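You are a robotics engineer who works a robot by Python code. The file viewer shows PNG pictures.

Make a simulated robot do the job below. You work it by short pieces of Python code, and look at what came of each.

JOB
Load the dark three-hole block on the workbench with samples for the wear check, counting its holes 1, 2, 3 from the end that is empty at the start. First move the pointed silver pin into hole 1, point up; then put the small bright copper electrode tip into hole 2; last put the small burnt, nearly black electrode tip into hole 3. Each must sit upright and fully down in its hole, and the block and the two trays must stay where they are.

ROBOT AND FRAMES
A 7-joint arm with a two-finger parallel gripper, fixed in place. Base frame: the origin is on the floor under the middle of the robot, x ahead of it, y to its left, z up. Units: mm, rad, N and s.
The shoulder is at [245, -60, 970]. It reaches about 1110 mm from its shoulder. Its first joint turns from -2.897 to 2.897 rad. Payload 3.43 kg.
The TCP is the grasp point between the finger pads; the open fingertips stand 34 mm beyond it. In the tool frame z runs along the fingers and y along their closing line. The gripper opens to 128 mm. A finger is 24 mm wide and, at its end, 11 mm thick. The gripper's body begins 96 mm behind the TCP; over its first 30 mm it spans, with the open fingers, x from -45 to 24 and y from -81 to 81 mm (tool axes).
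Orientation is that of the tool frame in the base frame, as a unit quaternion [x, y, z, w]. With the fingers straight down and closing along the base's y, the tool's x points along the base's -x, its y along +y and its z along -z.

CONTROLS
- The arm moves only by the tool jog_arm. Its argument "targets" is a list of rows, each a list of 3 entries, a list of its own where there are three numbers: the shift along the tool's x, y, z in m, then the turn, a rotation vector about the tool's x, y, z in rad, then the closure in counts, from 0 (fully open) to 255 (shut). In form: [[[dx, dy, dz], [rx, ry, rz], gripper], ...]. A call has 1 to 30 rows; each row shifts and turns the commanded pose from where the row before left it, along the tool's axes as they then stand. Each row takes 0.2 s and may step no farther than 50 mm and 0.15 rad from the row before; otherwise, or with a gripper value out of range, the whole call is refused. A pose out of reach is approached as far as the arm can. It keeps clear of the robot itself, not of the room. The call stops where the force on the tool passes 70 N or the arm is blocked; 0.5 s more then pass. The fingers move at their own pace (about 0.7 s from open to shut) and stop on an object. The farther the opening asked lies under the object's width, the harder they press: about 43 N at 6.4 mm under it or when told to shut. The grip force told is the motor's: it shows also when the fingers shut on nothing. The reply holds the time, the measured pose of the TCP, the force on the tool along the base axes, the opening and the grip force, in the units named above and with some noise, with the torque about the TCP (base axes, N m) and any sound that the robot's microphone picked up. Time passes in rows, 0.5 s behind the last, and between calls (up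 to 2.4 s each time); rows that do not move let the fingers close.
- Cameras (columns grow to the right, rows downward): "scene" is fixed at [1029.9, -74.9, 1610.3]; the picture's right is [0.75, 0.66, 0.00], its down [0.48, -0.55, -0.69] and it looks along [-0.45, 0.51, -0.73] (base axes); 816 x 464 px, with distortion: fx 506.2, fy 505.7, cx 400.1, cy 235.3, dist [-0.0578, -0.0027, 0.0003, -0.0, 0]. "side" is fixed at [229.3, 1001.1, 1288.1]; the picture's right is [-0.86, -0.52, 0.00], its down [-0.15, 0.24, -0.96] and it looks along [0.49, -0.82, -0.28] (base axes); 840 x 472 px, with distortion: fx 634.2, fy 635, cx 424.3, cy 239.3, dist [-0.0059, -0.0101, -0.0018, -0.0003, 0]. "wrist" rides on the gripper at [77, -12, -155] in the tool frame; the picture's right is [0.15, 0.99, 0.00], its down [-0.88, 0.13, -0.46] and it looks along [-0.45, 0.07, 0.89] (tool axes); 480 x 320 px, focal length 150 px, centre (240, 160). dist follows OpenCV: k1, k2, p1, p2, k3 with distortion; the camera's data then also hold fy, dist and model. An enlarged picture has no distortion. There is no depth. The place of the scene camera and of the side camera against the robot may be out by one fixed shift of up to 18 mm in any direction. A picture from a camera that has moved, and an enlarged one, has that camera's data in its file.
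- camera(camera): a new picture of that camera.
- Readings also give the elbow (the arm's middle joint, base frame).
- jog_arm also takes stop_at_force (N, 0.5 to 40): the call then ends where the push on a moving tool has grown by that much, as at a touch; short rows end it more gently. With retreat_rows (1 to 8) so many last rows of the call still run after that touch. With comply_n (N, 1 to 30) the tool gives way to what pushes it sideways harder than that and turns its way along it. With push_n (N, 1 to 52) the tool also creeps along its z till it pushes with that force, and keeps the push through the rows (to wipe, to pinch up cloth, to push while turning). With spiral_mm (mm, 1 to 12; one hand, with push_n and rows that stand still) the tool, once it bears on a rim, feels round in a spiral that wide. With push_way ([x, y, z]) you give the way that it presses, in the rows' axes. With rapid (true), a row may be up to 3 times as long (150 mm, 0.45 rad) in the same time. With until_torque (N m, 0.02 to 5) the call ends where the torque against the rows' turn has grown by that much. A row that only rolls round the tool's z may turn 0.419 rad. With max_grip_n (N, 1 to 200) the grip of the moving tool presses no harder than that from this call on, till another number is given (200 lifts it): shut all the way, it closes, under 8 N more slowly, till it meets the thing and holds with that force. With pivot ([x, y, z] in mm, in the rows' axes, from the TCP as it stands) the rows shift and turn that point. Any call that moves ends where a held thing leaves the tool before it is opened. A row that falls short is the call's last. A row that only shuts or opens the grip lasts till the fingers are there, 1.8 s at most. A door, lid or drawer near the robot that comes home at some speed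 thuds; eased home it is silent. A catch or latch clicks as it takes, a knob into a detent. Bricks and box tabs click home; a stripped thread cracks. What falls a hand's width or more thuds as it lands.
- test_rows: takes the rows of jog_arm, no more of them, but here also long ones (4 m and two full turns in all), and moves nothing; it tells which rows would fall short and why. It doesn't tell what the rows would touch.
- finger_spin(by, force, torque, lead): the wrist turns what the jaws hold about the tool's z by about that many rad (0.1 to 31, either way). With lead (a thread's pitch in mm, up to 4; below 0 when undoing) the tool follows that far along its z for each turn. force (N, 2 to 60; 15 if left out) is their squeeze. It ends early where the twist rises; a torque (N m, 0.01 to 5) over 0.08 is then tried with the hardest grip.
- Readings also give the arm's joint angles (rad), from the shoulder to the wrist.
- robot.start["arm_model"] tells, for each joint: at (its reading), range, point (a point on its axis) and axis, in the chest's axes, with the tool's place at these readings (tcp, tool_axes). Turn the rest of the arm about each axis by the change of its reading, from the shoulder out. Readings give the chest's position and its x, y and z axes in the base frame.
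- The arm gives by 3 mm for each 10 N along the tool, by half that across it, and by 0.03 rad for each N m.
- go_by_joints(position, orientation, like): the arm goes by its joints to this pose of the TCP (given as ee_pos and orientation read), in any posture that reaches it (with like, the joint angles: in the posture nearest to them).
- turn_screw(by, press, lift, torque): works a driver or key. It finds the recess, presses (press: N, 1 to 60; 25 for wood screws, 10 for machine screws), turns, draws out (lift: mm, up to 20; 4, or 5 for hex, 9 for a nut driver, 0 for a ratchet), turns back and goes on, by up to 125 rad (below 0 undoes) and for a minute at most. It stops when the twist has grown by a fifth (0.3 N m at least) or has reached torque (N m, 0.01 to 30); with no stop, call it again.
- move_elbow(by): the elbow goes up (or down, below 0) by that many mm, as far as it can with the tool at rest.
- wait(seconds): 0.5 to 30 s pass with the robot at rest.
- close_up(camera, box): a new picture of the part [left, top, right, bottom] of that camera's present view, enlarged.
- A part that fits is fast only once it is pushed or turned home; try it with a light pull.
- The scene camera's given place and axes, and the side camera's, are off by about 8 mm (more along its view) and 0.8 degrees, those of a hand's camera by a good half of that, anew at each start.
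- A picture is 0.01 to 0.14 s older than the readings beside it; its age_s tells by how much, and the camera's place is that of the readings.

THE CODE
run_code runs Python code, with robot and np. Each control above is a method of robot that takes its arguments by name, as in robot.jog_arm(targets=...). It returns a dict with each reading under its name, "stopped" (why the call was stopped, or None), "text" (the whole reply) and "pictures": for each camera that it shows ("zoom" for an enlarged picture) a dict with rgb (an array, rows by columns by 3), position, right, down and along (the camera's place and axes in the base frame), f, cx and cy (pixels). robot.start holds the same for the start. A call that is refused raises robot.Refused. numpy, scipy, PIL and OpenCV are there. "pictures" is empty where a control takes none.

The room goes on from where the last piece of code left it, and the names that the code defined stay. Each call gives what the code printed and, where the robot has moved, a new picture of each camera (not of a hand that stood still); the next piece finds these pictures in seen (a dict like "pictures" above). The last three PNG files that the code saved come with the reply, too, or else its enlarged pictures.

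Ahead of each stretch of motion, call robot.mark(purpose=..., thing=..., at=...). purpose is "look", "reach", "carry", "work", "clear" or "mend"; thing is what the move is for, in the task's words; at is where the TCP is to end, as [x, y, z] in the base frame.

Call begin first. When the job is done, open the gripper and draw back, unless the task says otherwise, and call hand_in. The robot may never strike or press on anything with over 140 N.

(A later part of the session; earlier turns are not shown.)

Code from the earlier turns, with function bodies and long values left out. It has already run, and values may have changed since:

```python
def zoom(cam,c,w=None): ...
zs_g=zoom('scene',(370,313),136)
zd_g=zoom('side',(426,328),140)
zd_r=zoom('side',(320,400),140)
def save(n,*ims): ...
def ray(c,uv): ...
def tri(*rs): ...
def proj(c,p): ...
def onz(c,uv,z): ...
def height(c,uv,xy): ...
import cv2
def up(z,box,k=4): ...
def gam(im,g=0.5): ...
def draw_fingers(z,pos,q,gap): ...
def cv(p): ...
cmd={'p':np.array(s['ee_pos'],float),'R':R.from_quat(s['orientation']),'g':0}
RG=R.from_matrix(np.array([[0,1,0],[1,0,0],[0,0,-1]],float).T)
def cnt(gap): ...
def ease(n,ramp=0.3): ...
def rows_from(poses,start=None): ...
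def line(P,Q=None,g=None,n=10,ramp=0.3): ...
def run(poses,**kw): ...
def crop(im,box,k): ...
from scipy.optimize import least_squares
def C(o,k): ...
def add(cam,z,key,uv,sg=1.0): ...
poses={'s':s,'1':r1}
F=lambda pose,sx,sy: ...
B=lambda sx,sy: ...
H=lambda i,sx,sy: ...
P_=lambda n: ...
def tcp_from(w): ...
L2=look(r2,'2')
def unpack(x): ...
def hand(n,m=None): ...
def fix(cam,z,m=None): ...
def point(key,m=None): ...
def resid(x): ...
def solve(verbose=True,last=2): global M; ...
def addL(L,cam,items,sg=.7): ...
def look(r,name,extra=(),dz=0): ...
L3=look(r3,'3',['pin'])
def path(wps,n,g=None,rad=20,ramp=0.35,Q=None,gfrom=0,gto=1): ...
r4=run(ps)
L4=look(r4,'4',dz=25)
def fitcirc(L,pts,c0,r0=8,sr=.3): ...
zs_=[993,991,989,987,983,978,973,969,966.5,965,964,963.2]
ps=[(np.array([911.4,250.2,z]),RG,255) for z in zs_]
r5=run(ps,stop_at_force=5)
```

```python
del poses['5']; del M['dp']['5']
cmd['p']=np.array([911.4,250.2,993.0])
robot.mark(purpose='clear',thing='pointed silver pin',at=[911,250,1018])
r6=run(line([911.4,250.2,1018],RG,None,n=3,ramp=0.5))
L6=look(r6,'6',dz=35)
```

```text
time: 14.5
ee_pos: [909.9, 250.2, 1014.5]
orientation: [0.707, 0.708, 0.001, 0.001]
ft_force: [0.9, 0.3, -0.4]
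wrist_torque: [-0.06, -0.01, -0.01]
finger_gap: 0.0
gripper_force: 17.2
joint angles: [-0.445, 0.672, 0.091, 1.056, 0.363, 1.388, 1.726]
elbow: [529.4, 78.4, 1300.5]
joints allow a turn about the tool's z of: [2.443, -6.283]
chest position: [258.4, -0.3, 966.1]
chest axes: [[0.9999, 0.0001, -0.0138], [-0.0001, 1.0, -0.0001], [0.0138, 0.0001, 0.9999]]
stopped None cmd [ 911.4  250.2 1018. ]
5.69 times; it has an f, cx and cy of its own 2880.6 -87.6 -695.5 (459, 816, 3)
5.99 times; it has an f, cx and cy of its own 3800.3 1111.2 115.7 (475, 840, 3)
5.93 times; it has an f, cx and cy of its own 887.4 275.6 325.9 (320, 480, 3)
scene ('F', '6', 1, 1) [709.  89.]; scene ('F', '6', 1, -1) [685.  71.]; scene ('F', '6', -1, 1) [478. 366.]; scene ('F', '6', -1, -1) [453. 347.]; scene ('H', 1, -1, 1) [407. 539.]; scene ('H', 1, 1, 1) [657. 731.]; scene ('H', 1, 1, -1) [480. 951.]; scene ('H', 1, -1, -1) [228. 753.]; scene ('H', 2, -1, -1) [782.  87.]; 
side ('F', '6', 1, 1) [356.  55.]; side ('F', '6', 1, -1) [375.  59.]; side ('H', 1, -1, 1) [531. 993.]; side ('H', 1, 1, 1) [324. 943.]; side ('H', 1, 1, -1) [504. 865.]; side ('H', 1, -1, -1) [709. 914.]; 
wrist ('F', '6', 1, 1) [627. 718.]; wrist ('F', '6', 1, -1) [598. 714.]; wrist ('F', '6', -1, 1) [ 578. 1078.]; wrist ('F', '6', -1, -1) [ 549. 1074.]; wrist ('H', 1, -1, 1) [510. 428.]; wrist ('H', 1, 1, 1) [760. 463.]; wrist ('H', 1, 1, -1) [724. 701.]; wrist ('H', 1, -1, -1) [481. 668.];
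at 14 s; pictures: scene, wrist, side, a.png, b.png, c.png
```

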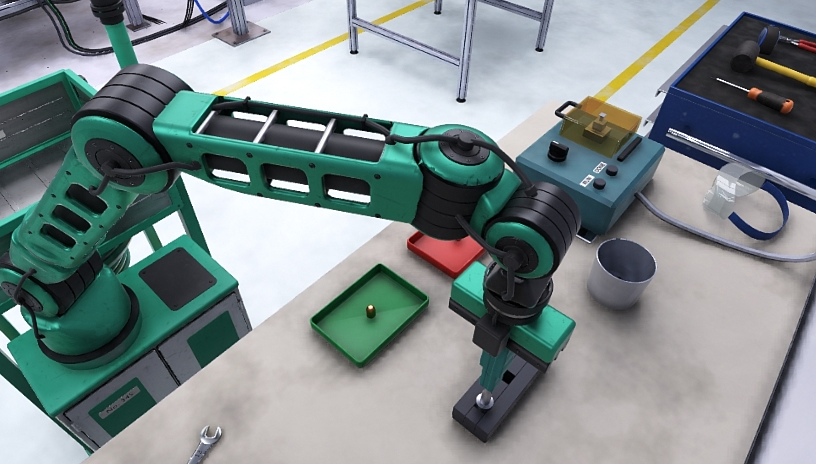

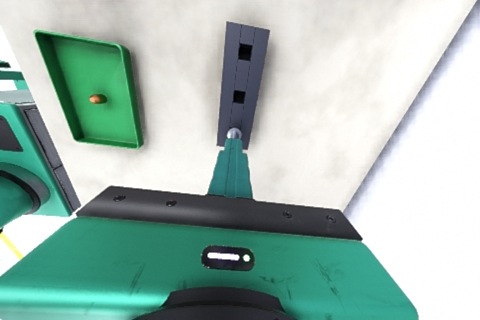

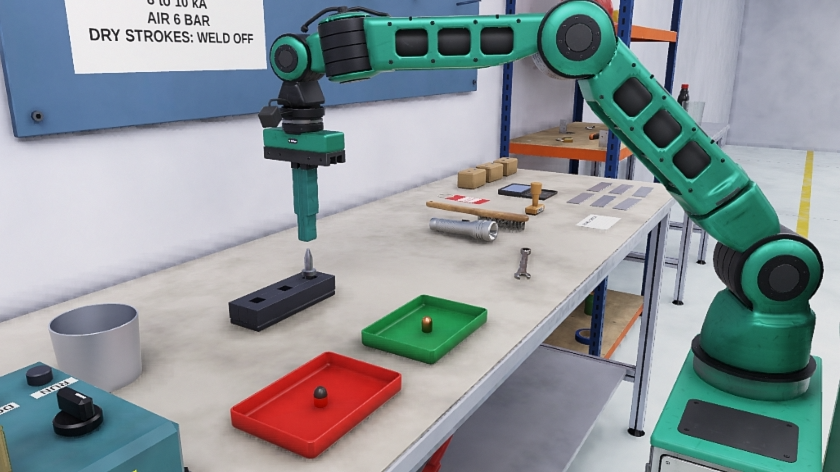

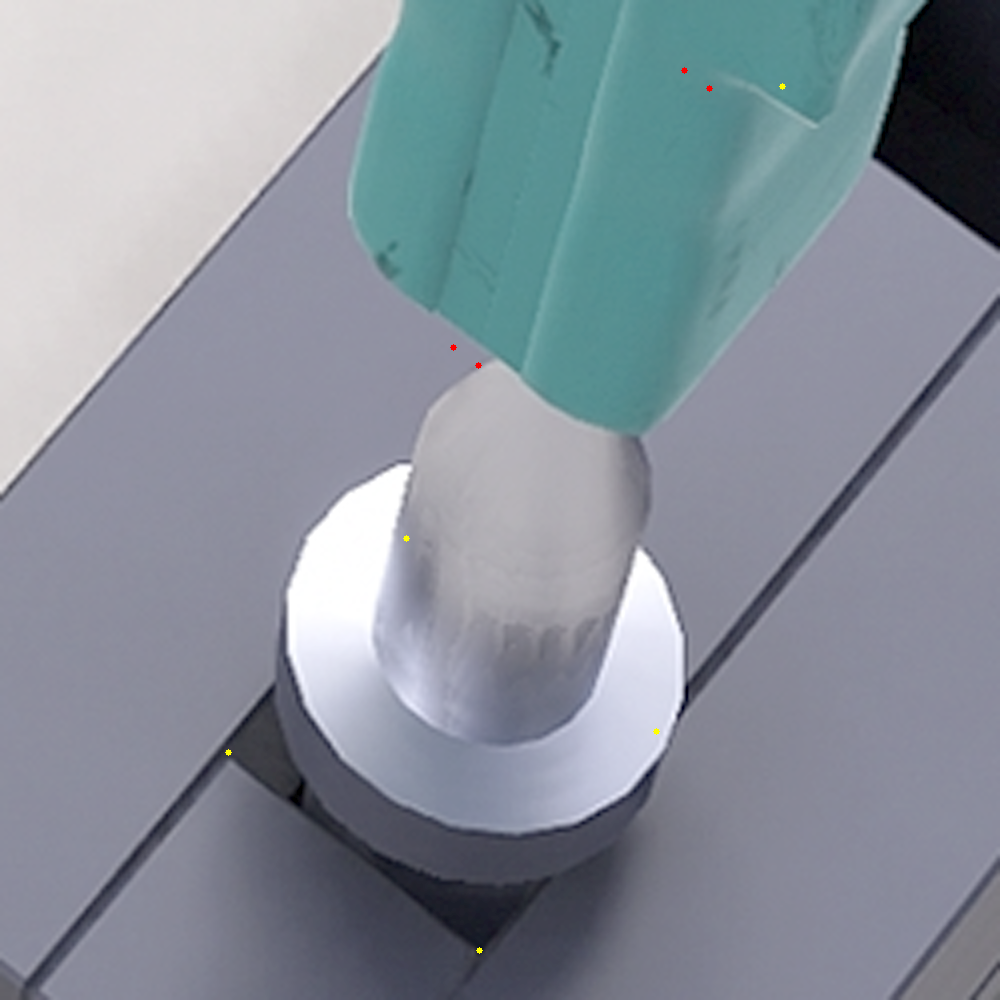

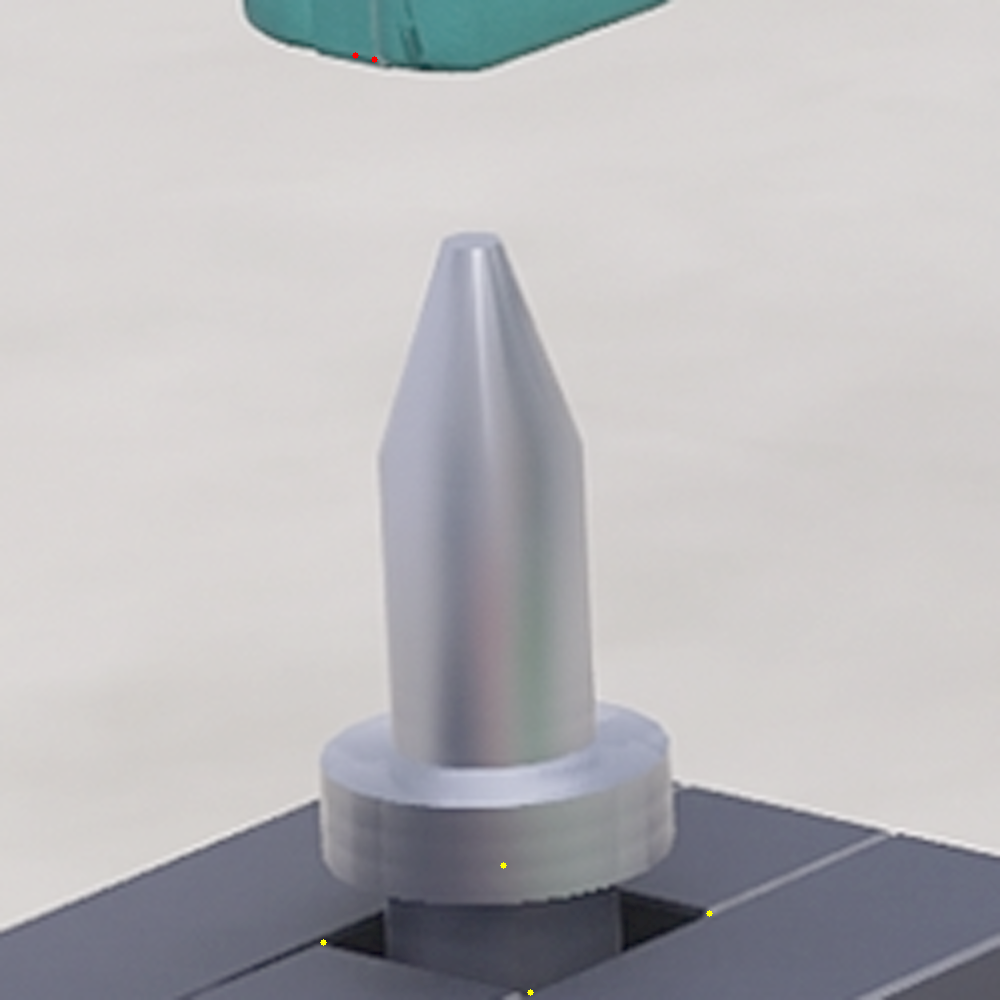

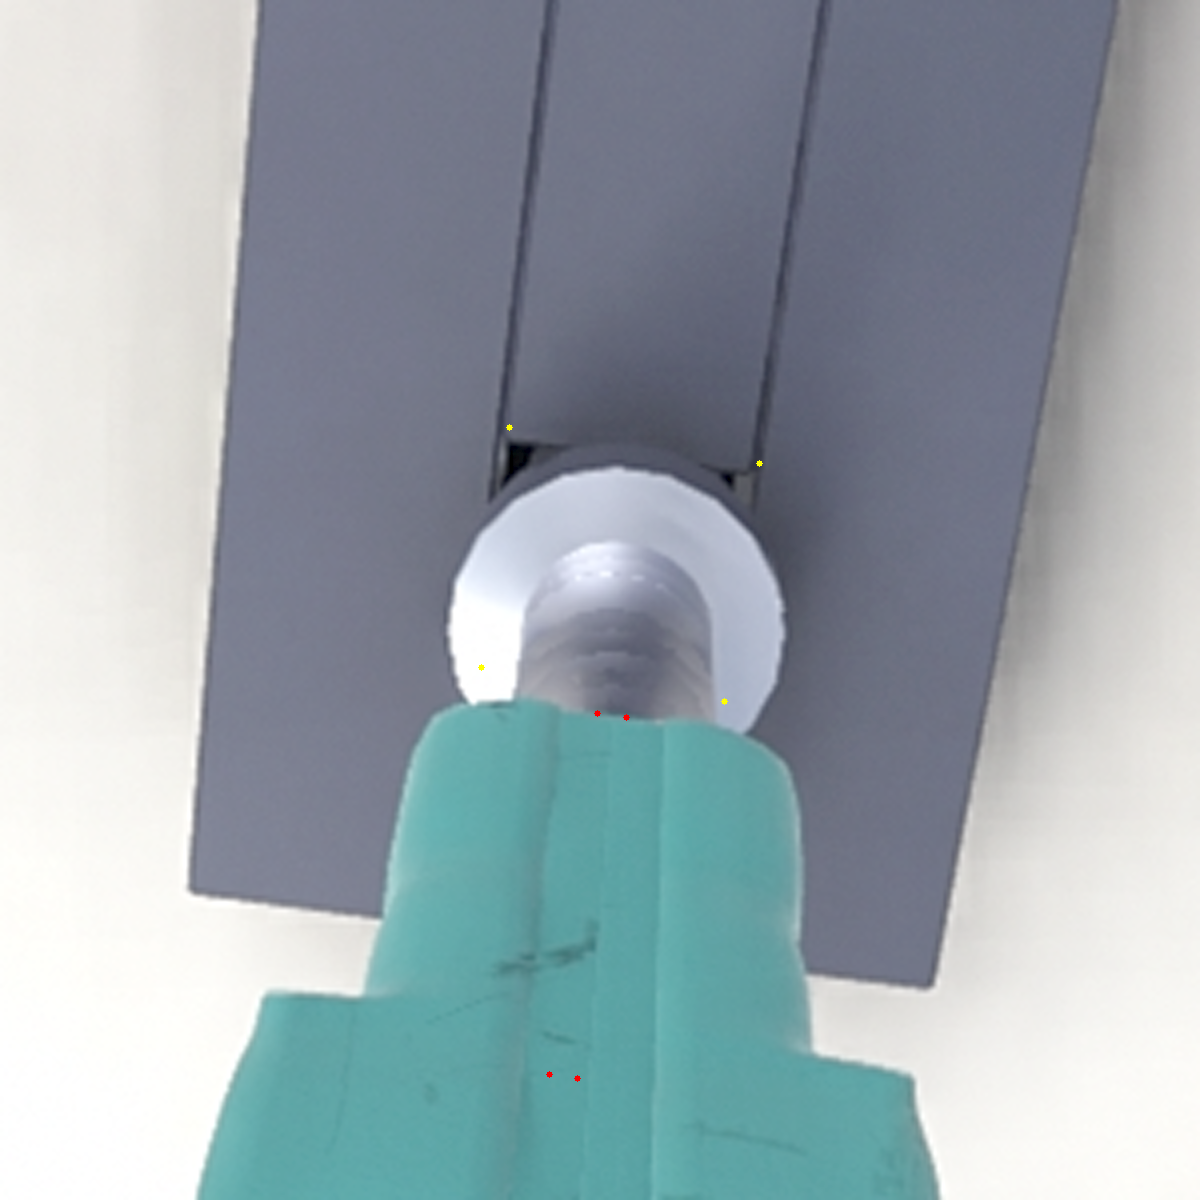

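```python
del poses['6']; dp6=M['dp'].pop('6')
c=fitcirc(L6,{'scene':[(287,620),(305,715),(390,805),(500,834),(610,808),(680,710),(668,585),(340,495)],'side':[(322,765),(400,800),(500,806),(600,790),(668,745)]},[910,250,928],12.3,.5)
z,cc,_=L6['side'];print('top',height(fix('side',z),cc(471,240),c[:2]))
c0=fitcirc(L2,{'scene':[(336,630),(370,715),(450,785),(560,806),(660,770),(706,670),(385,520)],'side':[(489,682),(560,722),(650,733),(540,628)]},[910,370,928],12.3,.5)
ims=[]
for z,n in((zd_g,'cu'),(zd_r,'bk')):
    zf=fix('side',z);P=M['P'][n];u=proj(zf,P-[0,0,12]).astype(int);box=(u[0]-70,u[1]-85,u[0]+70,u[1]+85)
    im=np.ascontiguousarray(crop(z['rgb'],box,6))
    for dz in (10,23):
        for t in np.linspace(0,2*np.pi,24):
            v=(proj(zf,P+[8*np.cos(t),8*np.sin(t),-dz])-box[:2])*6;cv2.circle(im,(int(v[0]),int(v[1])),2,(255,255,255),-1)
    ims.append(im)
save('a.png',*ims)
print('rim g',tri(ray(fix('scene',zs_g),(752,138)),ray(fix('side',zd_g),(33,255))))
print('rim g2',tri(ray(fix('scene',zs_g),(57,270)),ray(fix('side',zd_g),(787,128))))
```

```text
circle [911.02 250.78 927.6   12.1 ] [-0.06 -0.21  0.16  0.21 -0.09  0.03 -0.07  0.09  0.18 -0.09 -0.05  0.08
  0.07 -0.26]
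top (array([911.08, 250.82, 964.42]), np.float64(0.27457271779172643))
circle [910.32 369.96 927.72  11.92] [-0.11 -0.05 -0.06  0.19 -0.06 -0.1   0.09 -0.   -0.02 -0.13  0.14 -0.  ]
rim g (array([727.52, 352.55, 901.65]), [0.29903327912379635, 0.2990332791235232])
rim g2 (array([612.63, 188.14, 900.67]), [0.06764042877287492, 0.06764042877269573])
at 14 s; pictures: a.png
```

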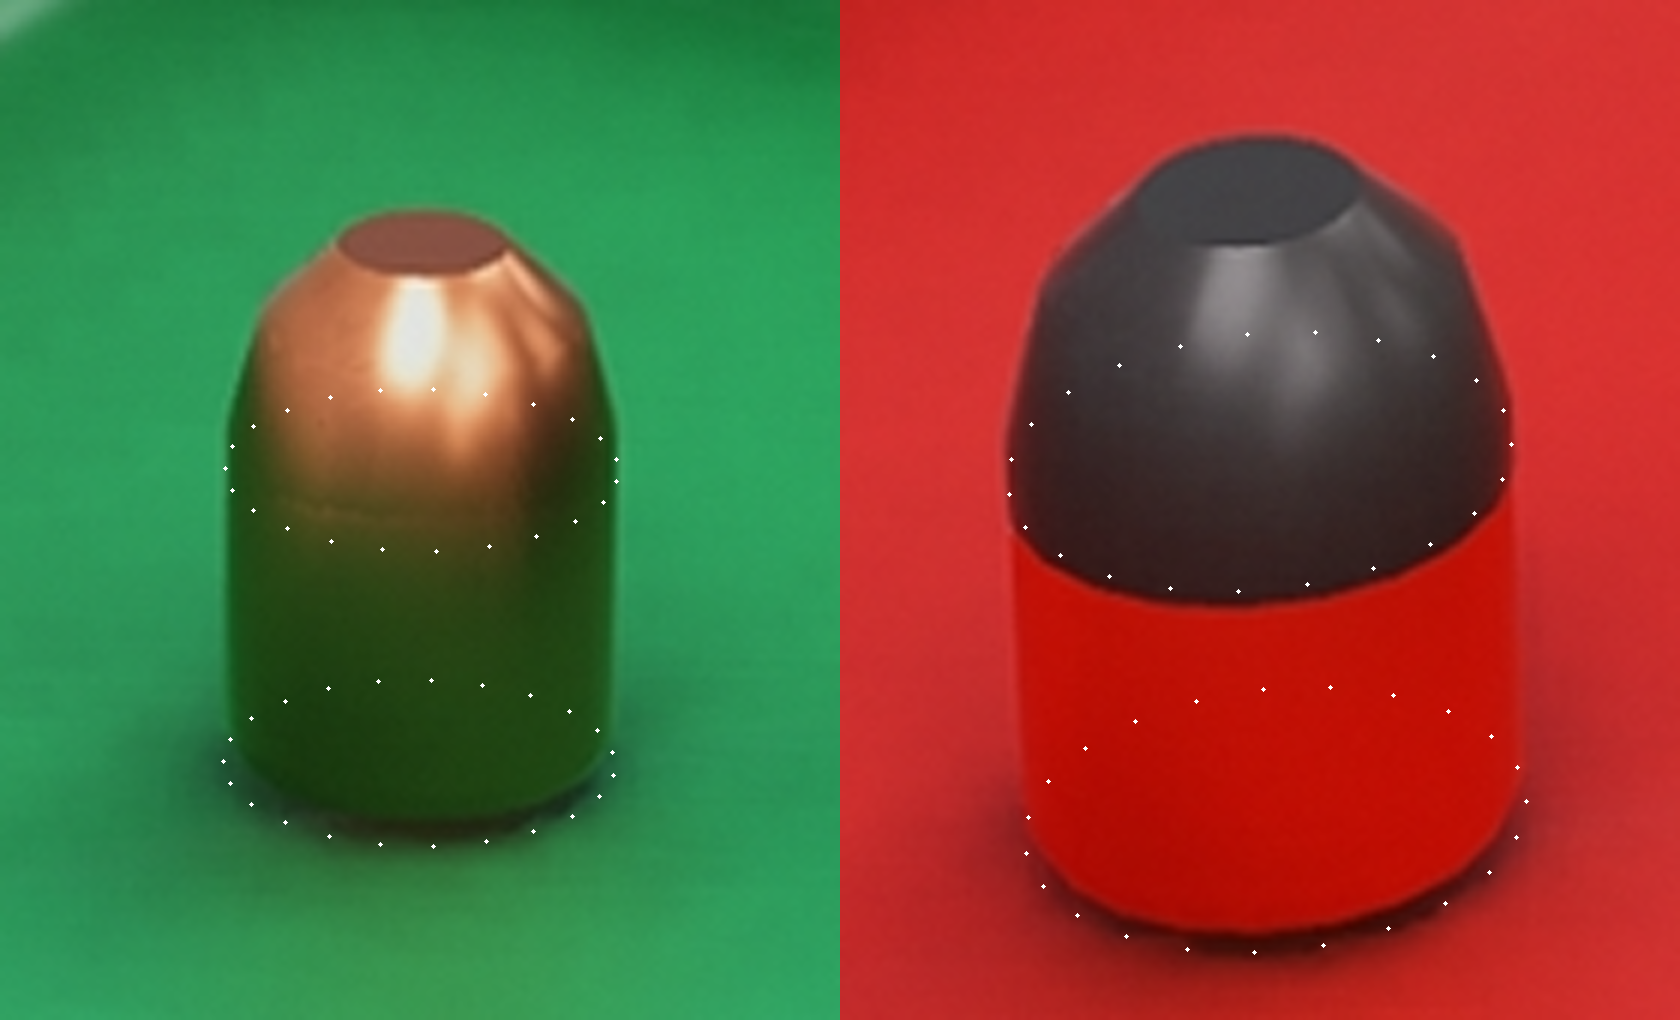

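```python
cmd['p']=np.array([911.0,250.2,1015.5])
ps=path([[670.4,270.3,1020],[670.4,270.3,924]],n=13,g=cnt(36),rad=[(170,66)],ramp=0.5,gfrom=0.02,gto=0.5)
g0=cnt(36);ps=[(p,Q,255 if i<1 else g0) for i,(p,Q,g) in enumerate(ps)]
for p in ps: print(p[0],p[2])
print(robot.test_rows(targets=rows_from(ps))['text'])
robot.mark(purpose='reach',thing='bright copper electrode tip',at=[670,270,924])
r7=run(ps,max_grip_n=200)
L7=look(r7,'7',['cu'],dz=-4)
```

```text
[ 906.66  250.56 1015.58] 255
[ 893.9   251.63 1015.82] 183
[ 873.45  253.34 1016.2 ] 183
[ 846.51  255.59 1016.71] 183
[ 814.64  258.25 1016.89] 183
[ 779.73  261.17 1015.38] 183
[ 744.02  264.15 1010.95] 183
[ 710.34  266.96 1001.78] 183
[683.34 269.22 985.2 ] 183
[671.05 270.25 961.65] 183
[670.4  270.3  941.16] 183
[670.4  270.3  928.35] 183
[670.4 270.3 924. ] 183
every row is in reach
time: 17.3
ee_pos: [669.5, 268.9, 923.4]
orientation: [0.707, 0.708, 0.0, 0.001]
ft_force: [0.6, 0.3, -0.1]
wrist_torque: [-0.04, 0.03, 0.04]
finger_gap: 35.9
gripper_force: 0.1
joint angles: [-0.281, 0.344, 0.55, 1.906, 0.309, 0.906, 2.124]
elbow: [417.1, 13.5, 1385.6]
joints allow a turn about the tool's z of: [1.047, -5.236]
chest position: [258.3, -0.3, 966.1]
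chest axes: [[0.9999, 0.0001, -0.0138], [-0.0001, 1.0, 0.0], [0.0138, 0.0, 0.9999]]
stopped None cmd [670.4 270.3 924. ]
5.91 times; it has an f, cx and cy of its own 2994.1 587.0 -223.6 (459, 816, 3)
6.00 times; it has an f, cx and cy of its own 3802.4 397.5 -273.7 (475, 840, 3)
5.93 times; it has an f, cx and cy of its own 887.4 275.6 325.9 (320, 480, 3)
scene ('F', '7', 1, 1) [810. 582.]; scene ('F', '7', 1, -1) [428. 292.]; scene ('F', '7', -1, 1) [583. 787.]; scene ('F', '7', -1, -1) [200. 488.]; scene ('P', 'cu') [518. 391.]; 
side ('F', '7', 1, 1) [139. 561.]; side ('F', '7', 1, -1) [671. 700.]; side ('F', '7', -1, 1) [335. 430.]; side ('F', '7', -1, -1) [860. 564.]; side ('P', 'cu') [478. 317.]; 
wrist ('F', '7', 1, 1) [951. 760.]; wrist ('F', '7', 1, -1) [301. 671.]; wrist ('F', '7', -1, 1) [ 887. 1116.]; wrist ('F', '7', -1, -1) [ 268. 1036.]; wrist ('P', 'cu') [612. 995.];
at 17 s; pictures: scene, wrist, side, a.png, b.png, c.png
```

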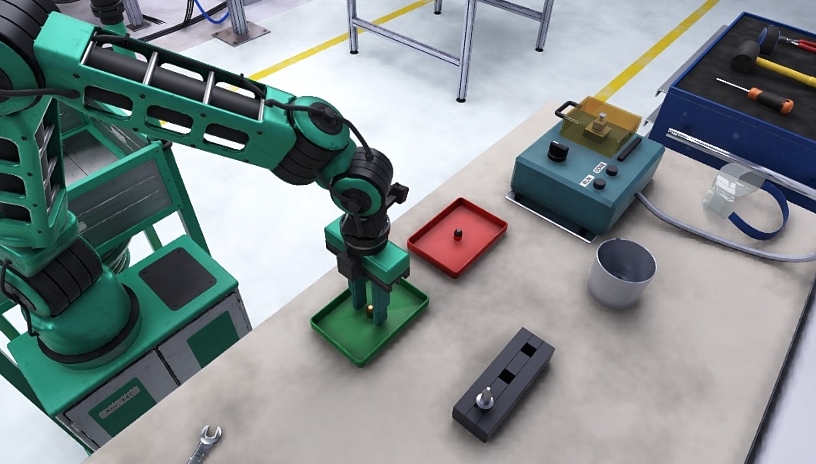

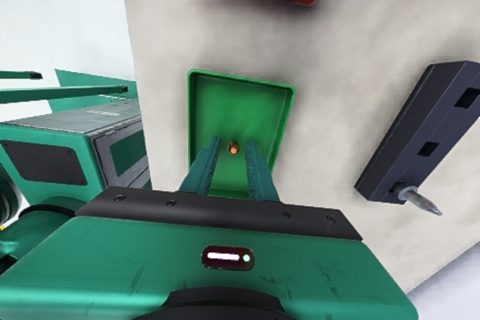

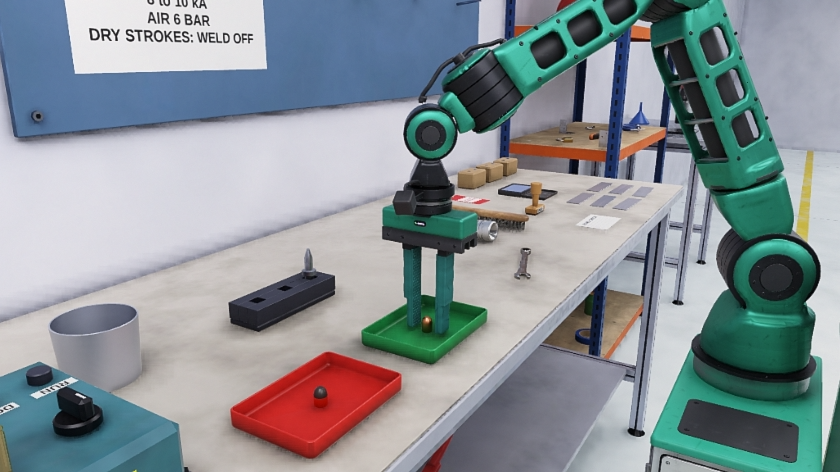

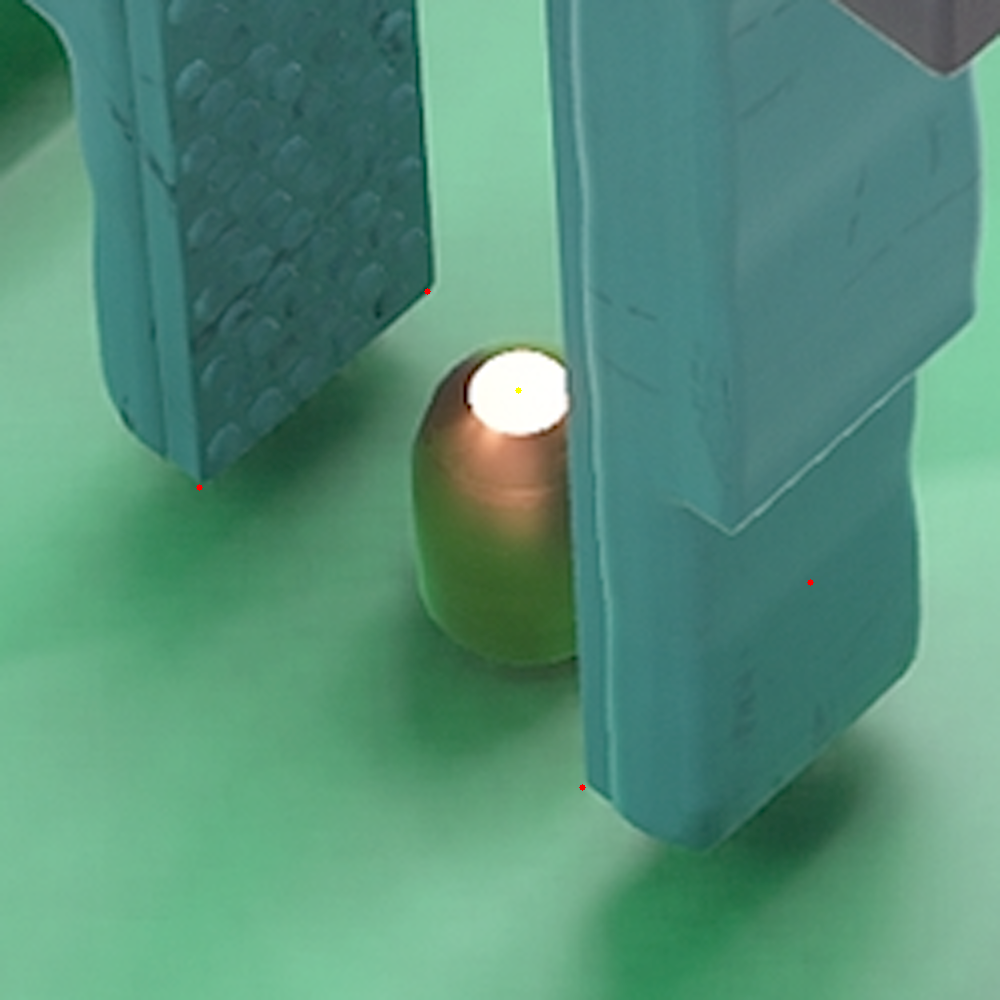

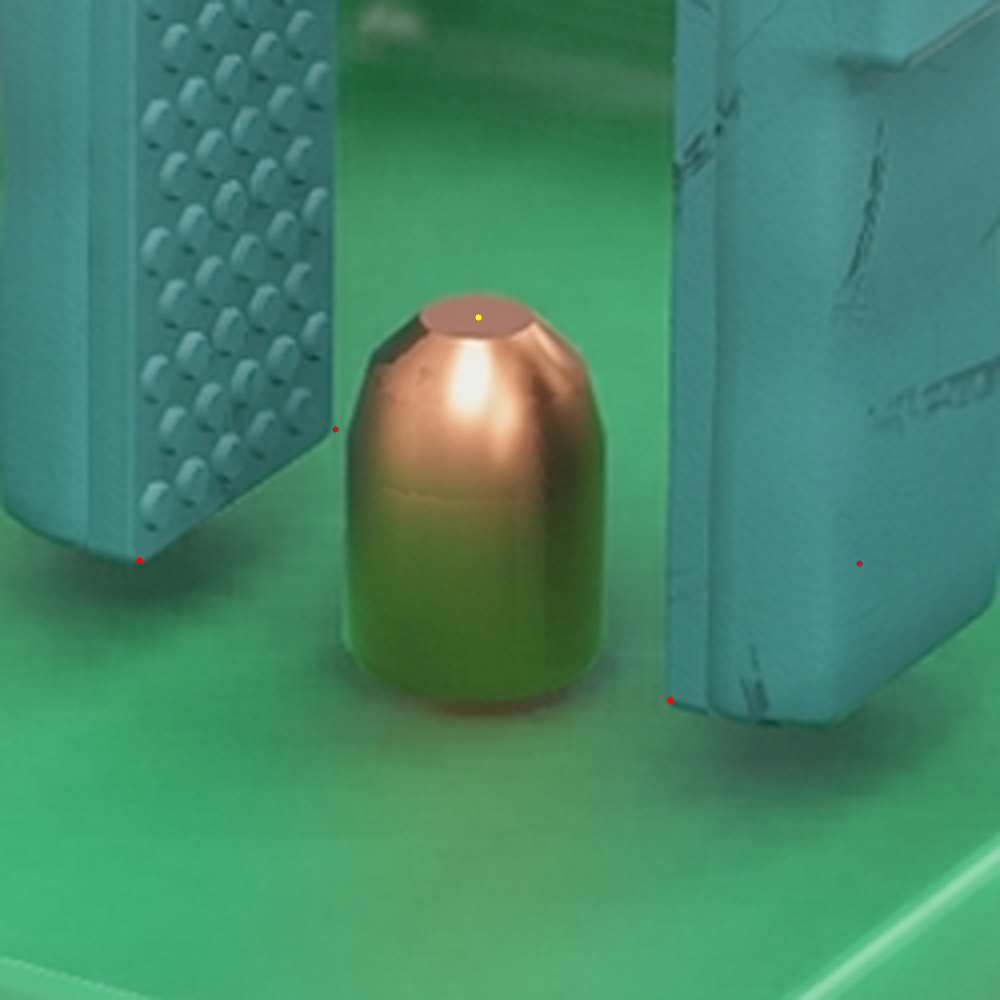

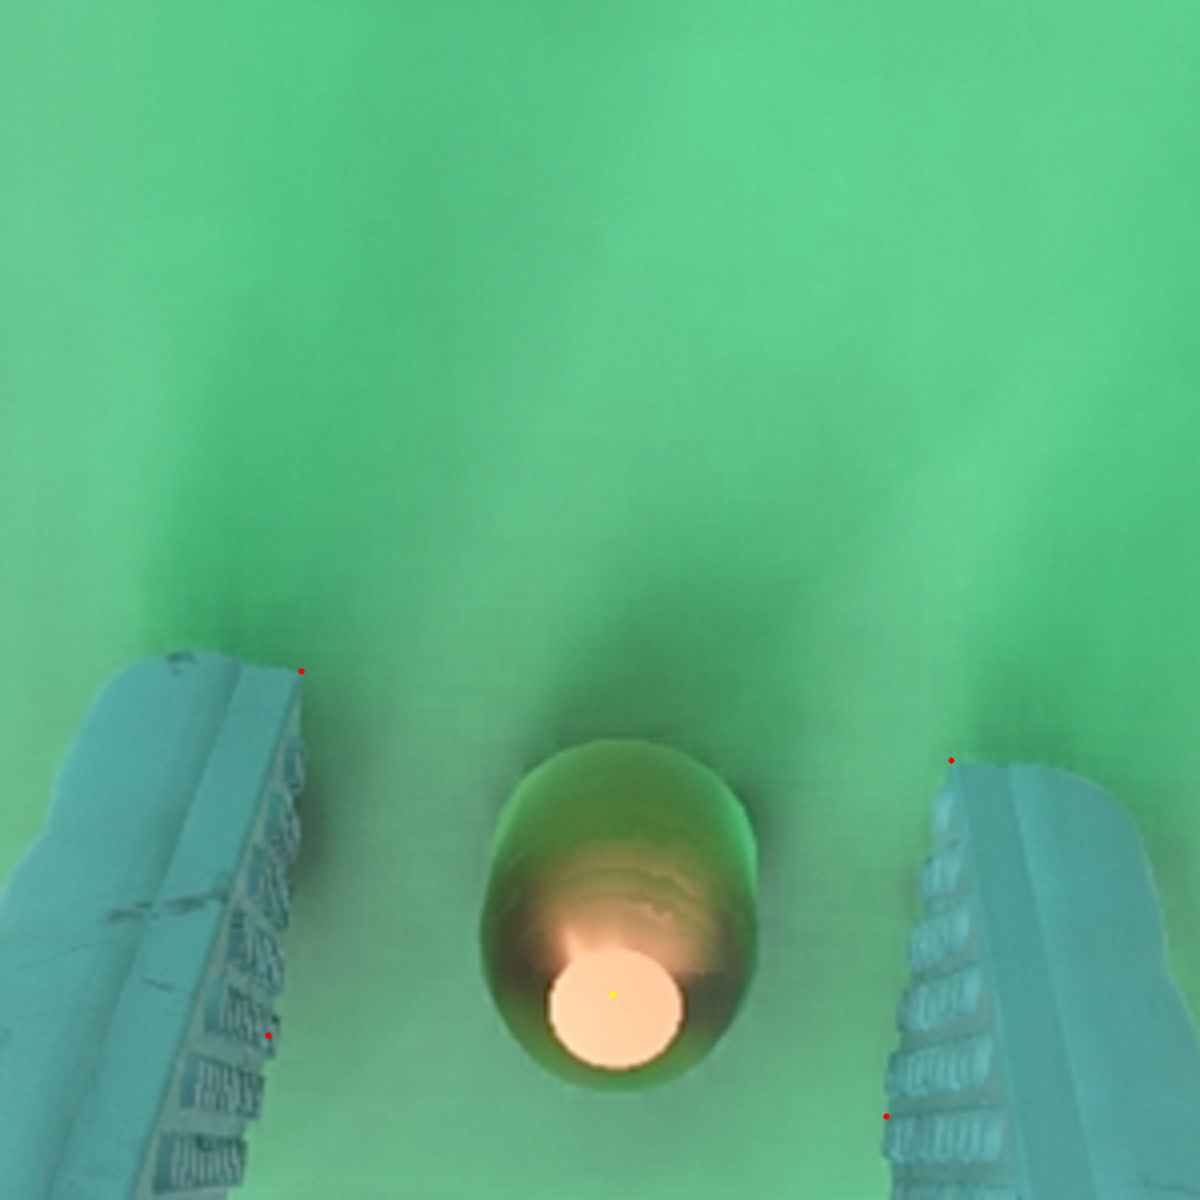

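```python
addL(L7,'scene',[(F('7',-1,-1),(203,485)),(F('7',-1,1),(586,784)),(F('7',1,-1),(434,286))])
addL(L7,'side',[(F('7',1,1),(135,565)),(F('7',1,-1),(667,704)),(F('7',-1,1),(334,430))])
addL(L7,'wrist',[(F('7',1,-1),(301,671)),(F('7',1,1),(951,761)),(P_('cu'),(616,1008))])
P=np.array([671.0,270.9,925.3])
r8=run([(P,RG,cnt(24)),(P,RG,255)])
L8=look(r8,'8',['cu'],dz=-4)
```

```text
time: 18.0
ee_pos: [669.1, 270.6, 923.8]
orientation: [0.707, 0.708, 0.0, 0.001]
ft_force: [0.4, -0.5, 0.4]
wrist_torque: [-0.02, -0.01, 0.01]
finger_gap: 14.2
gripper_force: 43.1
joint angles: [-0.283, 0.344, 0.55, 1.901, 0.311, 0.909, 2.124]
elbow: [417.1, 13.5, 1385.6]
joints allow a turn about the tool's z of: [1.047, -5.236]
chest position: [258.3, -0.3, 966.1]
chest axes: [[0.9999, 0.0001, -0.0137], [-0.0001, 1.0, 0.0], [0.0137, 0.0, 0.9999]]
stopped None cmd [671.  270.9 925.3]
5.84 times; it has an f, cx and cy of its own 2954.2 584.6 -214.5 (459, 816, 3)
6.00 times; it has an f, cx and cy of its own 3802.4 397.5 -276.6 (475, 840, 3)
5.93 times; it has an f, cx and cy of its own 887.4 275.6 325.9 (320, 480, 3)
scene ('F', '8', 1, 1) [696. 497.]; scene ('F', '8', 1, -1) [536. 376.]; scene ('F', '8', -1, 1) [472. 696.]; scene ('F', '8', -1, -1) [312. 571.]; scene ('P', 'cu') [506. 412.]; 
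side ('F', '8', 1, 1) [293. 598.]; side ('F', '8', 1, -1) [518. 658.]; side ('F', '8', -1, 1) [488. 465.]; side ('F', '8', -1, -1) [710. 522.]; side ('P', 'cu') [490. 310.]; 
wrist ('F', '8', 1, 1) [765. 735.]; wrist ('F', '8', 1, -1) [490. 697.]; wrist ('F', '8', -1, 1) [ 710. 1093.]; wrist ('F', '8', -1, -1) [ 448. 1059.]; wrist ('P', 'cu') [ 616. 1021.];
at 18 s; pictures: scene, wrist, side, a.png, b.png, c.png
```

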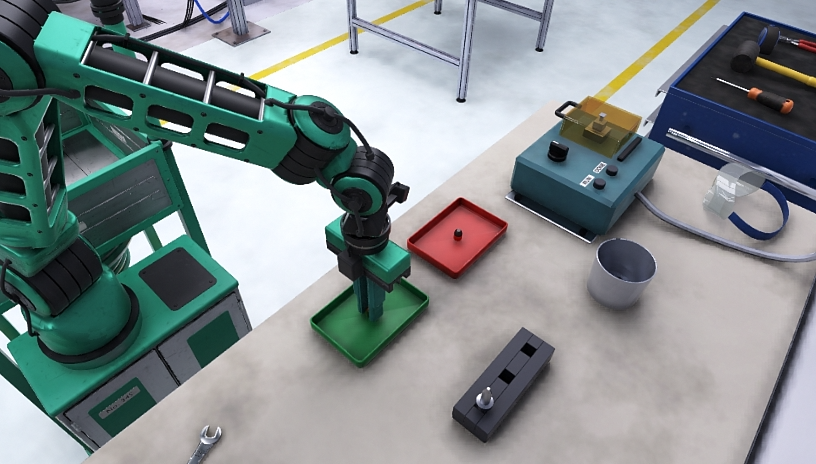

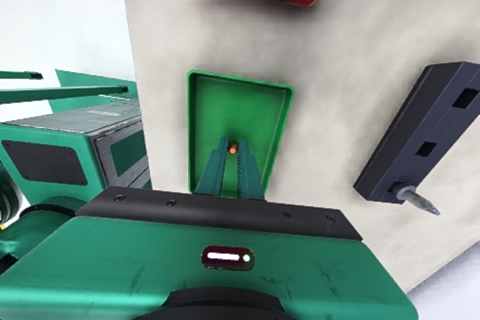

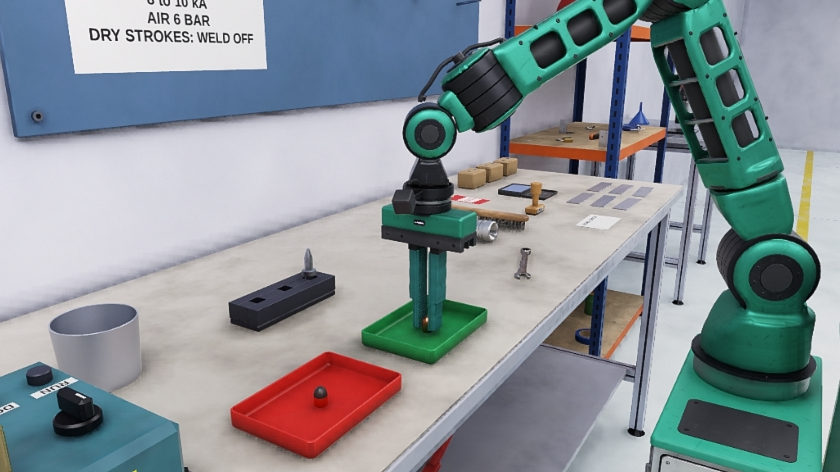

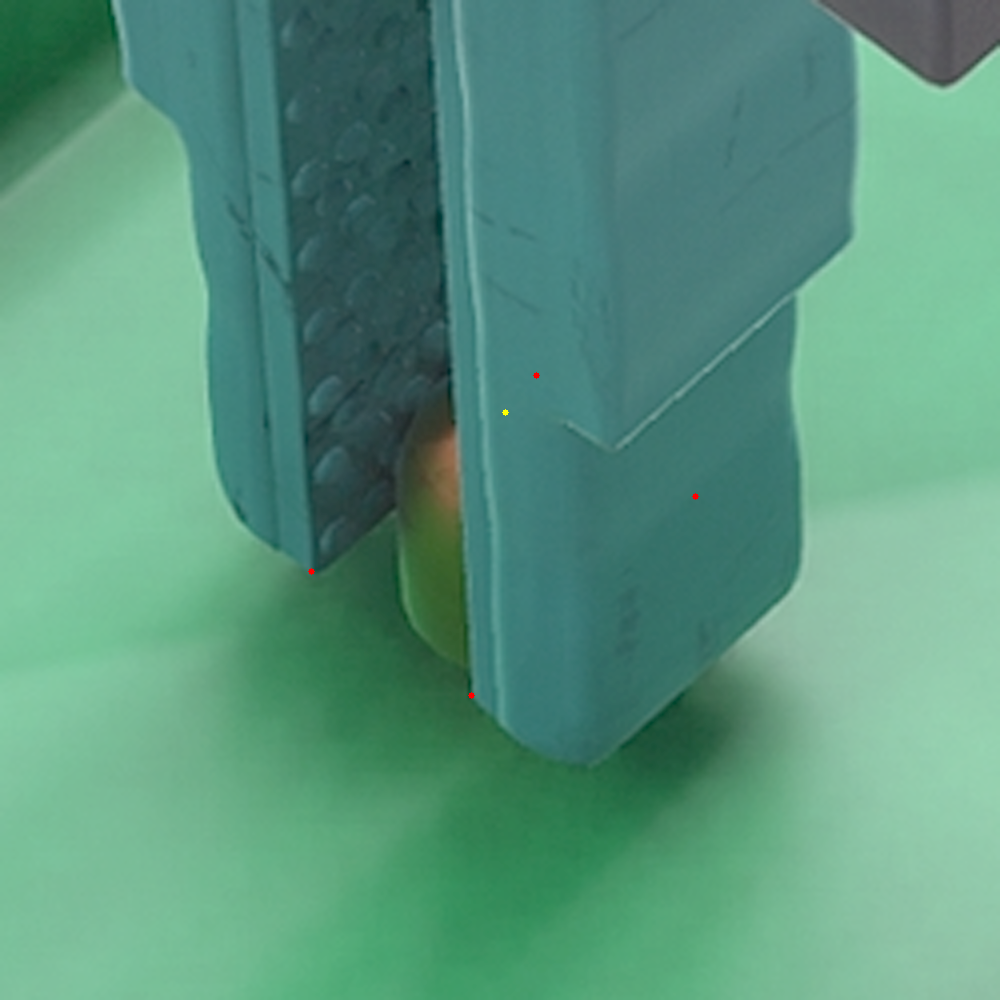

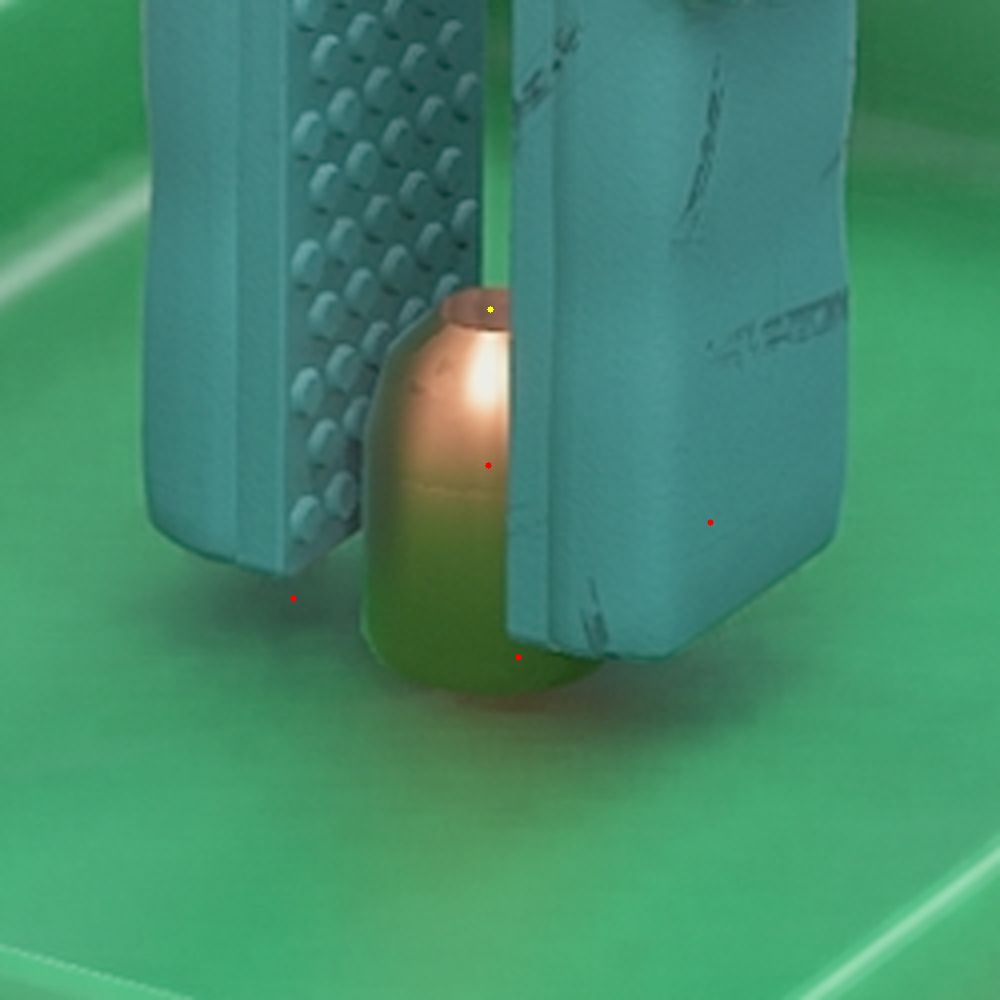

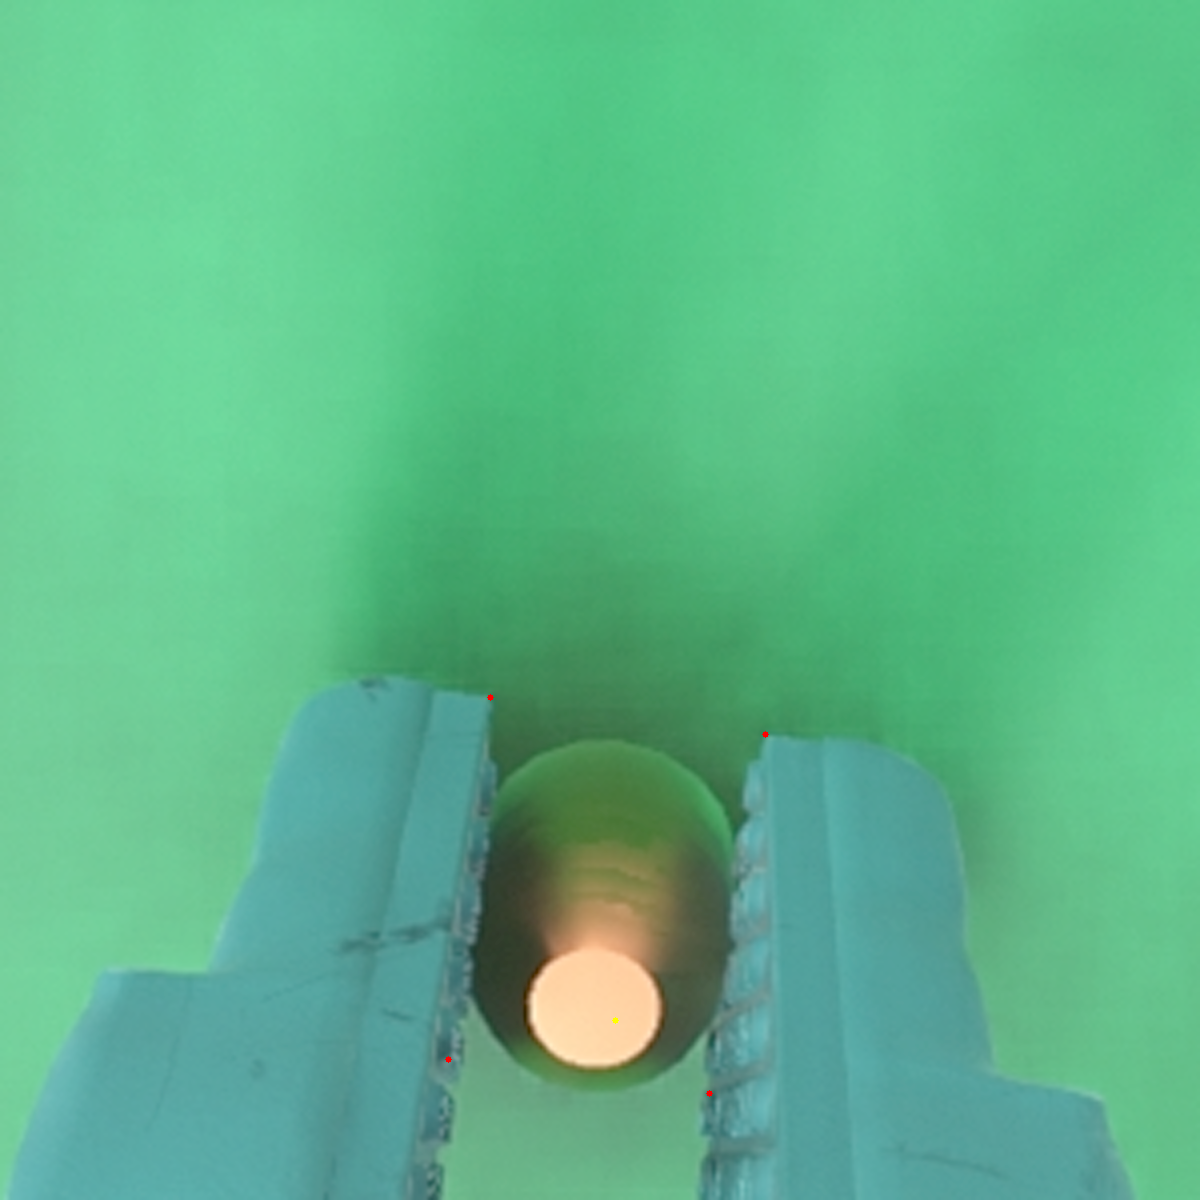

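```python
del poses['8']; M['dp'].pop('8')
ps=path([[671,270.9,978],[911.6,310.5,978],[911.6,310.5,958.5]],n=15,rad=[(38,50),(40,15)],ramp=0.5)
for p in ps: print(p[0],p[2])
robot.mark(purpose='carry',thing='bright copper electrode tip',at=[910,310,949])
r9=run(ps)
L9=look(r9,'9',dz=4)
```

```text
[671.   270.9  928.48] 255
[671.   270.9  937.89] 255
[672.76 271.19 952.94] 255
[684.25 273.08 969.18] 255
[706.98 276.82 977.18] 255
[734.38 281.33 978.  ] 255
[763.76 286.17 978.  ] 255
[793.79 291.11 978.  ] 255
[823.17 295.95 978.  ] 255
[850.61 300.46 978.  ] 255
[874.91 304.46 977.98] 255
[894.9  307.75 976.16] 255
[908.51 309.99 970.21] 255
[911.6  310.5  961.68] 255
[911.6 310.5 958.5] 255
time: 21.3
ee_pos: [911.5, 310.4, 956.7]
orientation: [0.707, 0.708, 0.0, 0.001]
ft_force: [0.1, -0.3, -0.7]
wrist_torque: [-0.02, 0.02, 0.0]
finger_gap: 14.1
gripper_force: 42.6
joint angles: [-0.506, 0.784, 0.136, 0.998, 0.456, 1.33, 1.726]
elbow: [548.4, 116.1, 1266.1]
joints allow a turn about the tool's z of: [2.269, -6.283]
chest position: [258.4, -0.3, 966.1]
chest axes: [[0.9999, 0.0, -0.0139], [0.0, 1.0, -0.0001], [0.0139, 0.0001, 0.9999]]
stopped None cmd [911.6 310.5 958.5]
5.78 times; it has an f, cx and cy of its own 2925.0 -229.4 -595.8 (459, 816, 3)
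5.99 times; it has an f, cx and cy of its own 3800.3 1261.3 -40.1 (475, 840, 3)
5.93 times; it has an f, cx and cy of its own 887.4 275.6 325.9 (320, 480, 3)
scene ('F', '9', 1, 1) [721. 423.]; scene ('F', '9', 1, -1) [508. 271.]; scene ('F', '9', -1, 1) [518. 675.]; scene ('F', '9', -1, -1) [303. 518.]; scene ('H', 2, -1, 1) [432. 336.]; scene ('H', 2, 1, 1) [681. 516.]; scene ('H', 2, 1, -1) [517. 720.]; scene ('H', 2, -1, -1) [266. 536.]; 
side ('F', '9', 1, 1) [286. 474.]; side ('F', '9', 1, -1) [465. 520.]; side ('F', '9', -1, 1) [530. 371.]; side ('F', '9', -1, -1) [707. 415.]; side ('H', 1, 1, 1) [928. 319.]; side ('H', 2, -1, 1) [527. 638.]; side ('H', 2, 1, 1) [315. 583.]; side ('H', 2, 1, -1) [513. 498.]; side ('H', 2, -1, -1) [723. 551.]; side ('H', 3, -1, -1) [ 72. 838.]; 
wrist ('F', '9', 1, 1) [760. 735.]; wrist ('F', '9', 1, -1) [487. 697.]; wrist ('F', '9', -1, 1) [ 705. 1093.]; wrist ('F', '9', -1, -1) [ 445. 1059.]; wrist ('H', 2, -1, 1) [447. 680.]; wrist ('H', 2, 1, 1) [758. 723.]; wrist ('H', 2, 1, -1) [ 714. 1006.]; wrist ('H', 2, -1, -1) [415. 966.]; wrist ('H', 3, 1, -1) [867.  12.];
at 21 s; pictures: scene, wrist, side, a.png, b.png, c.png
```

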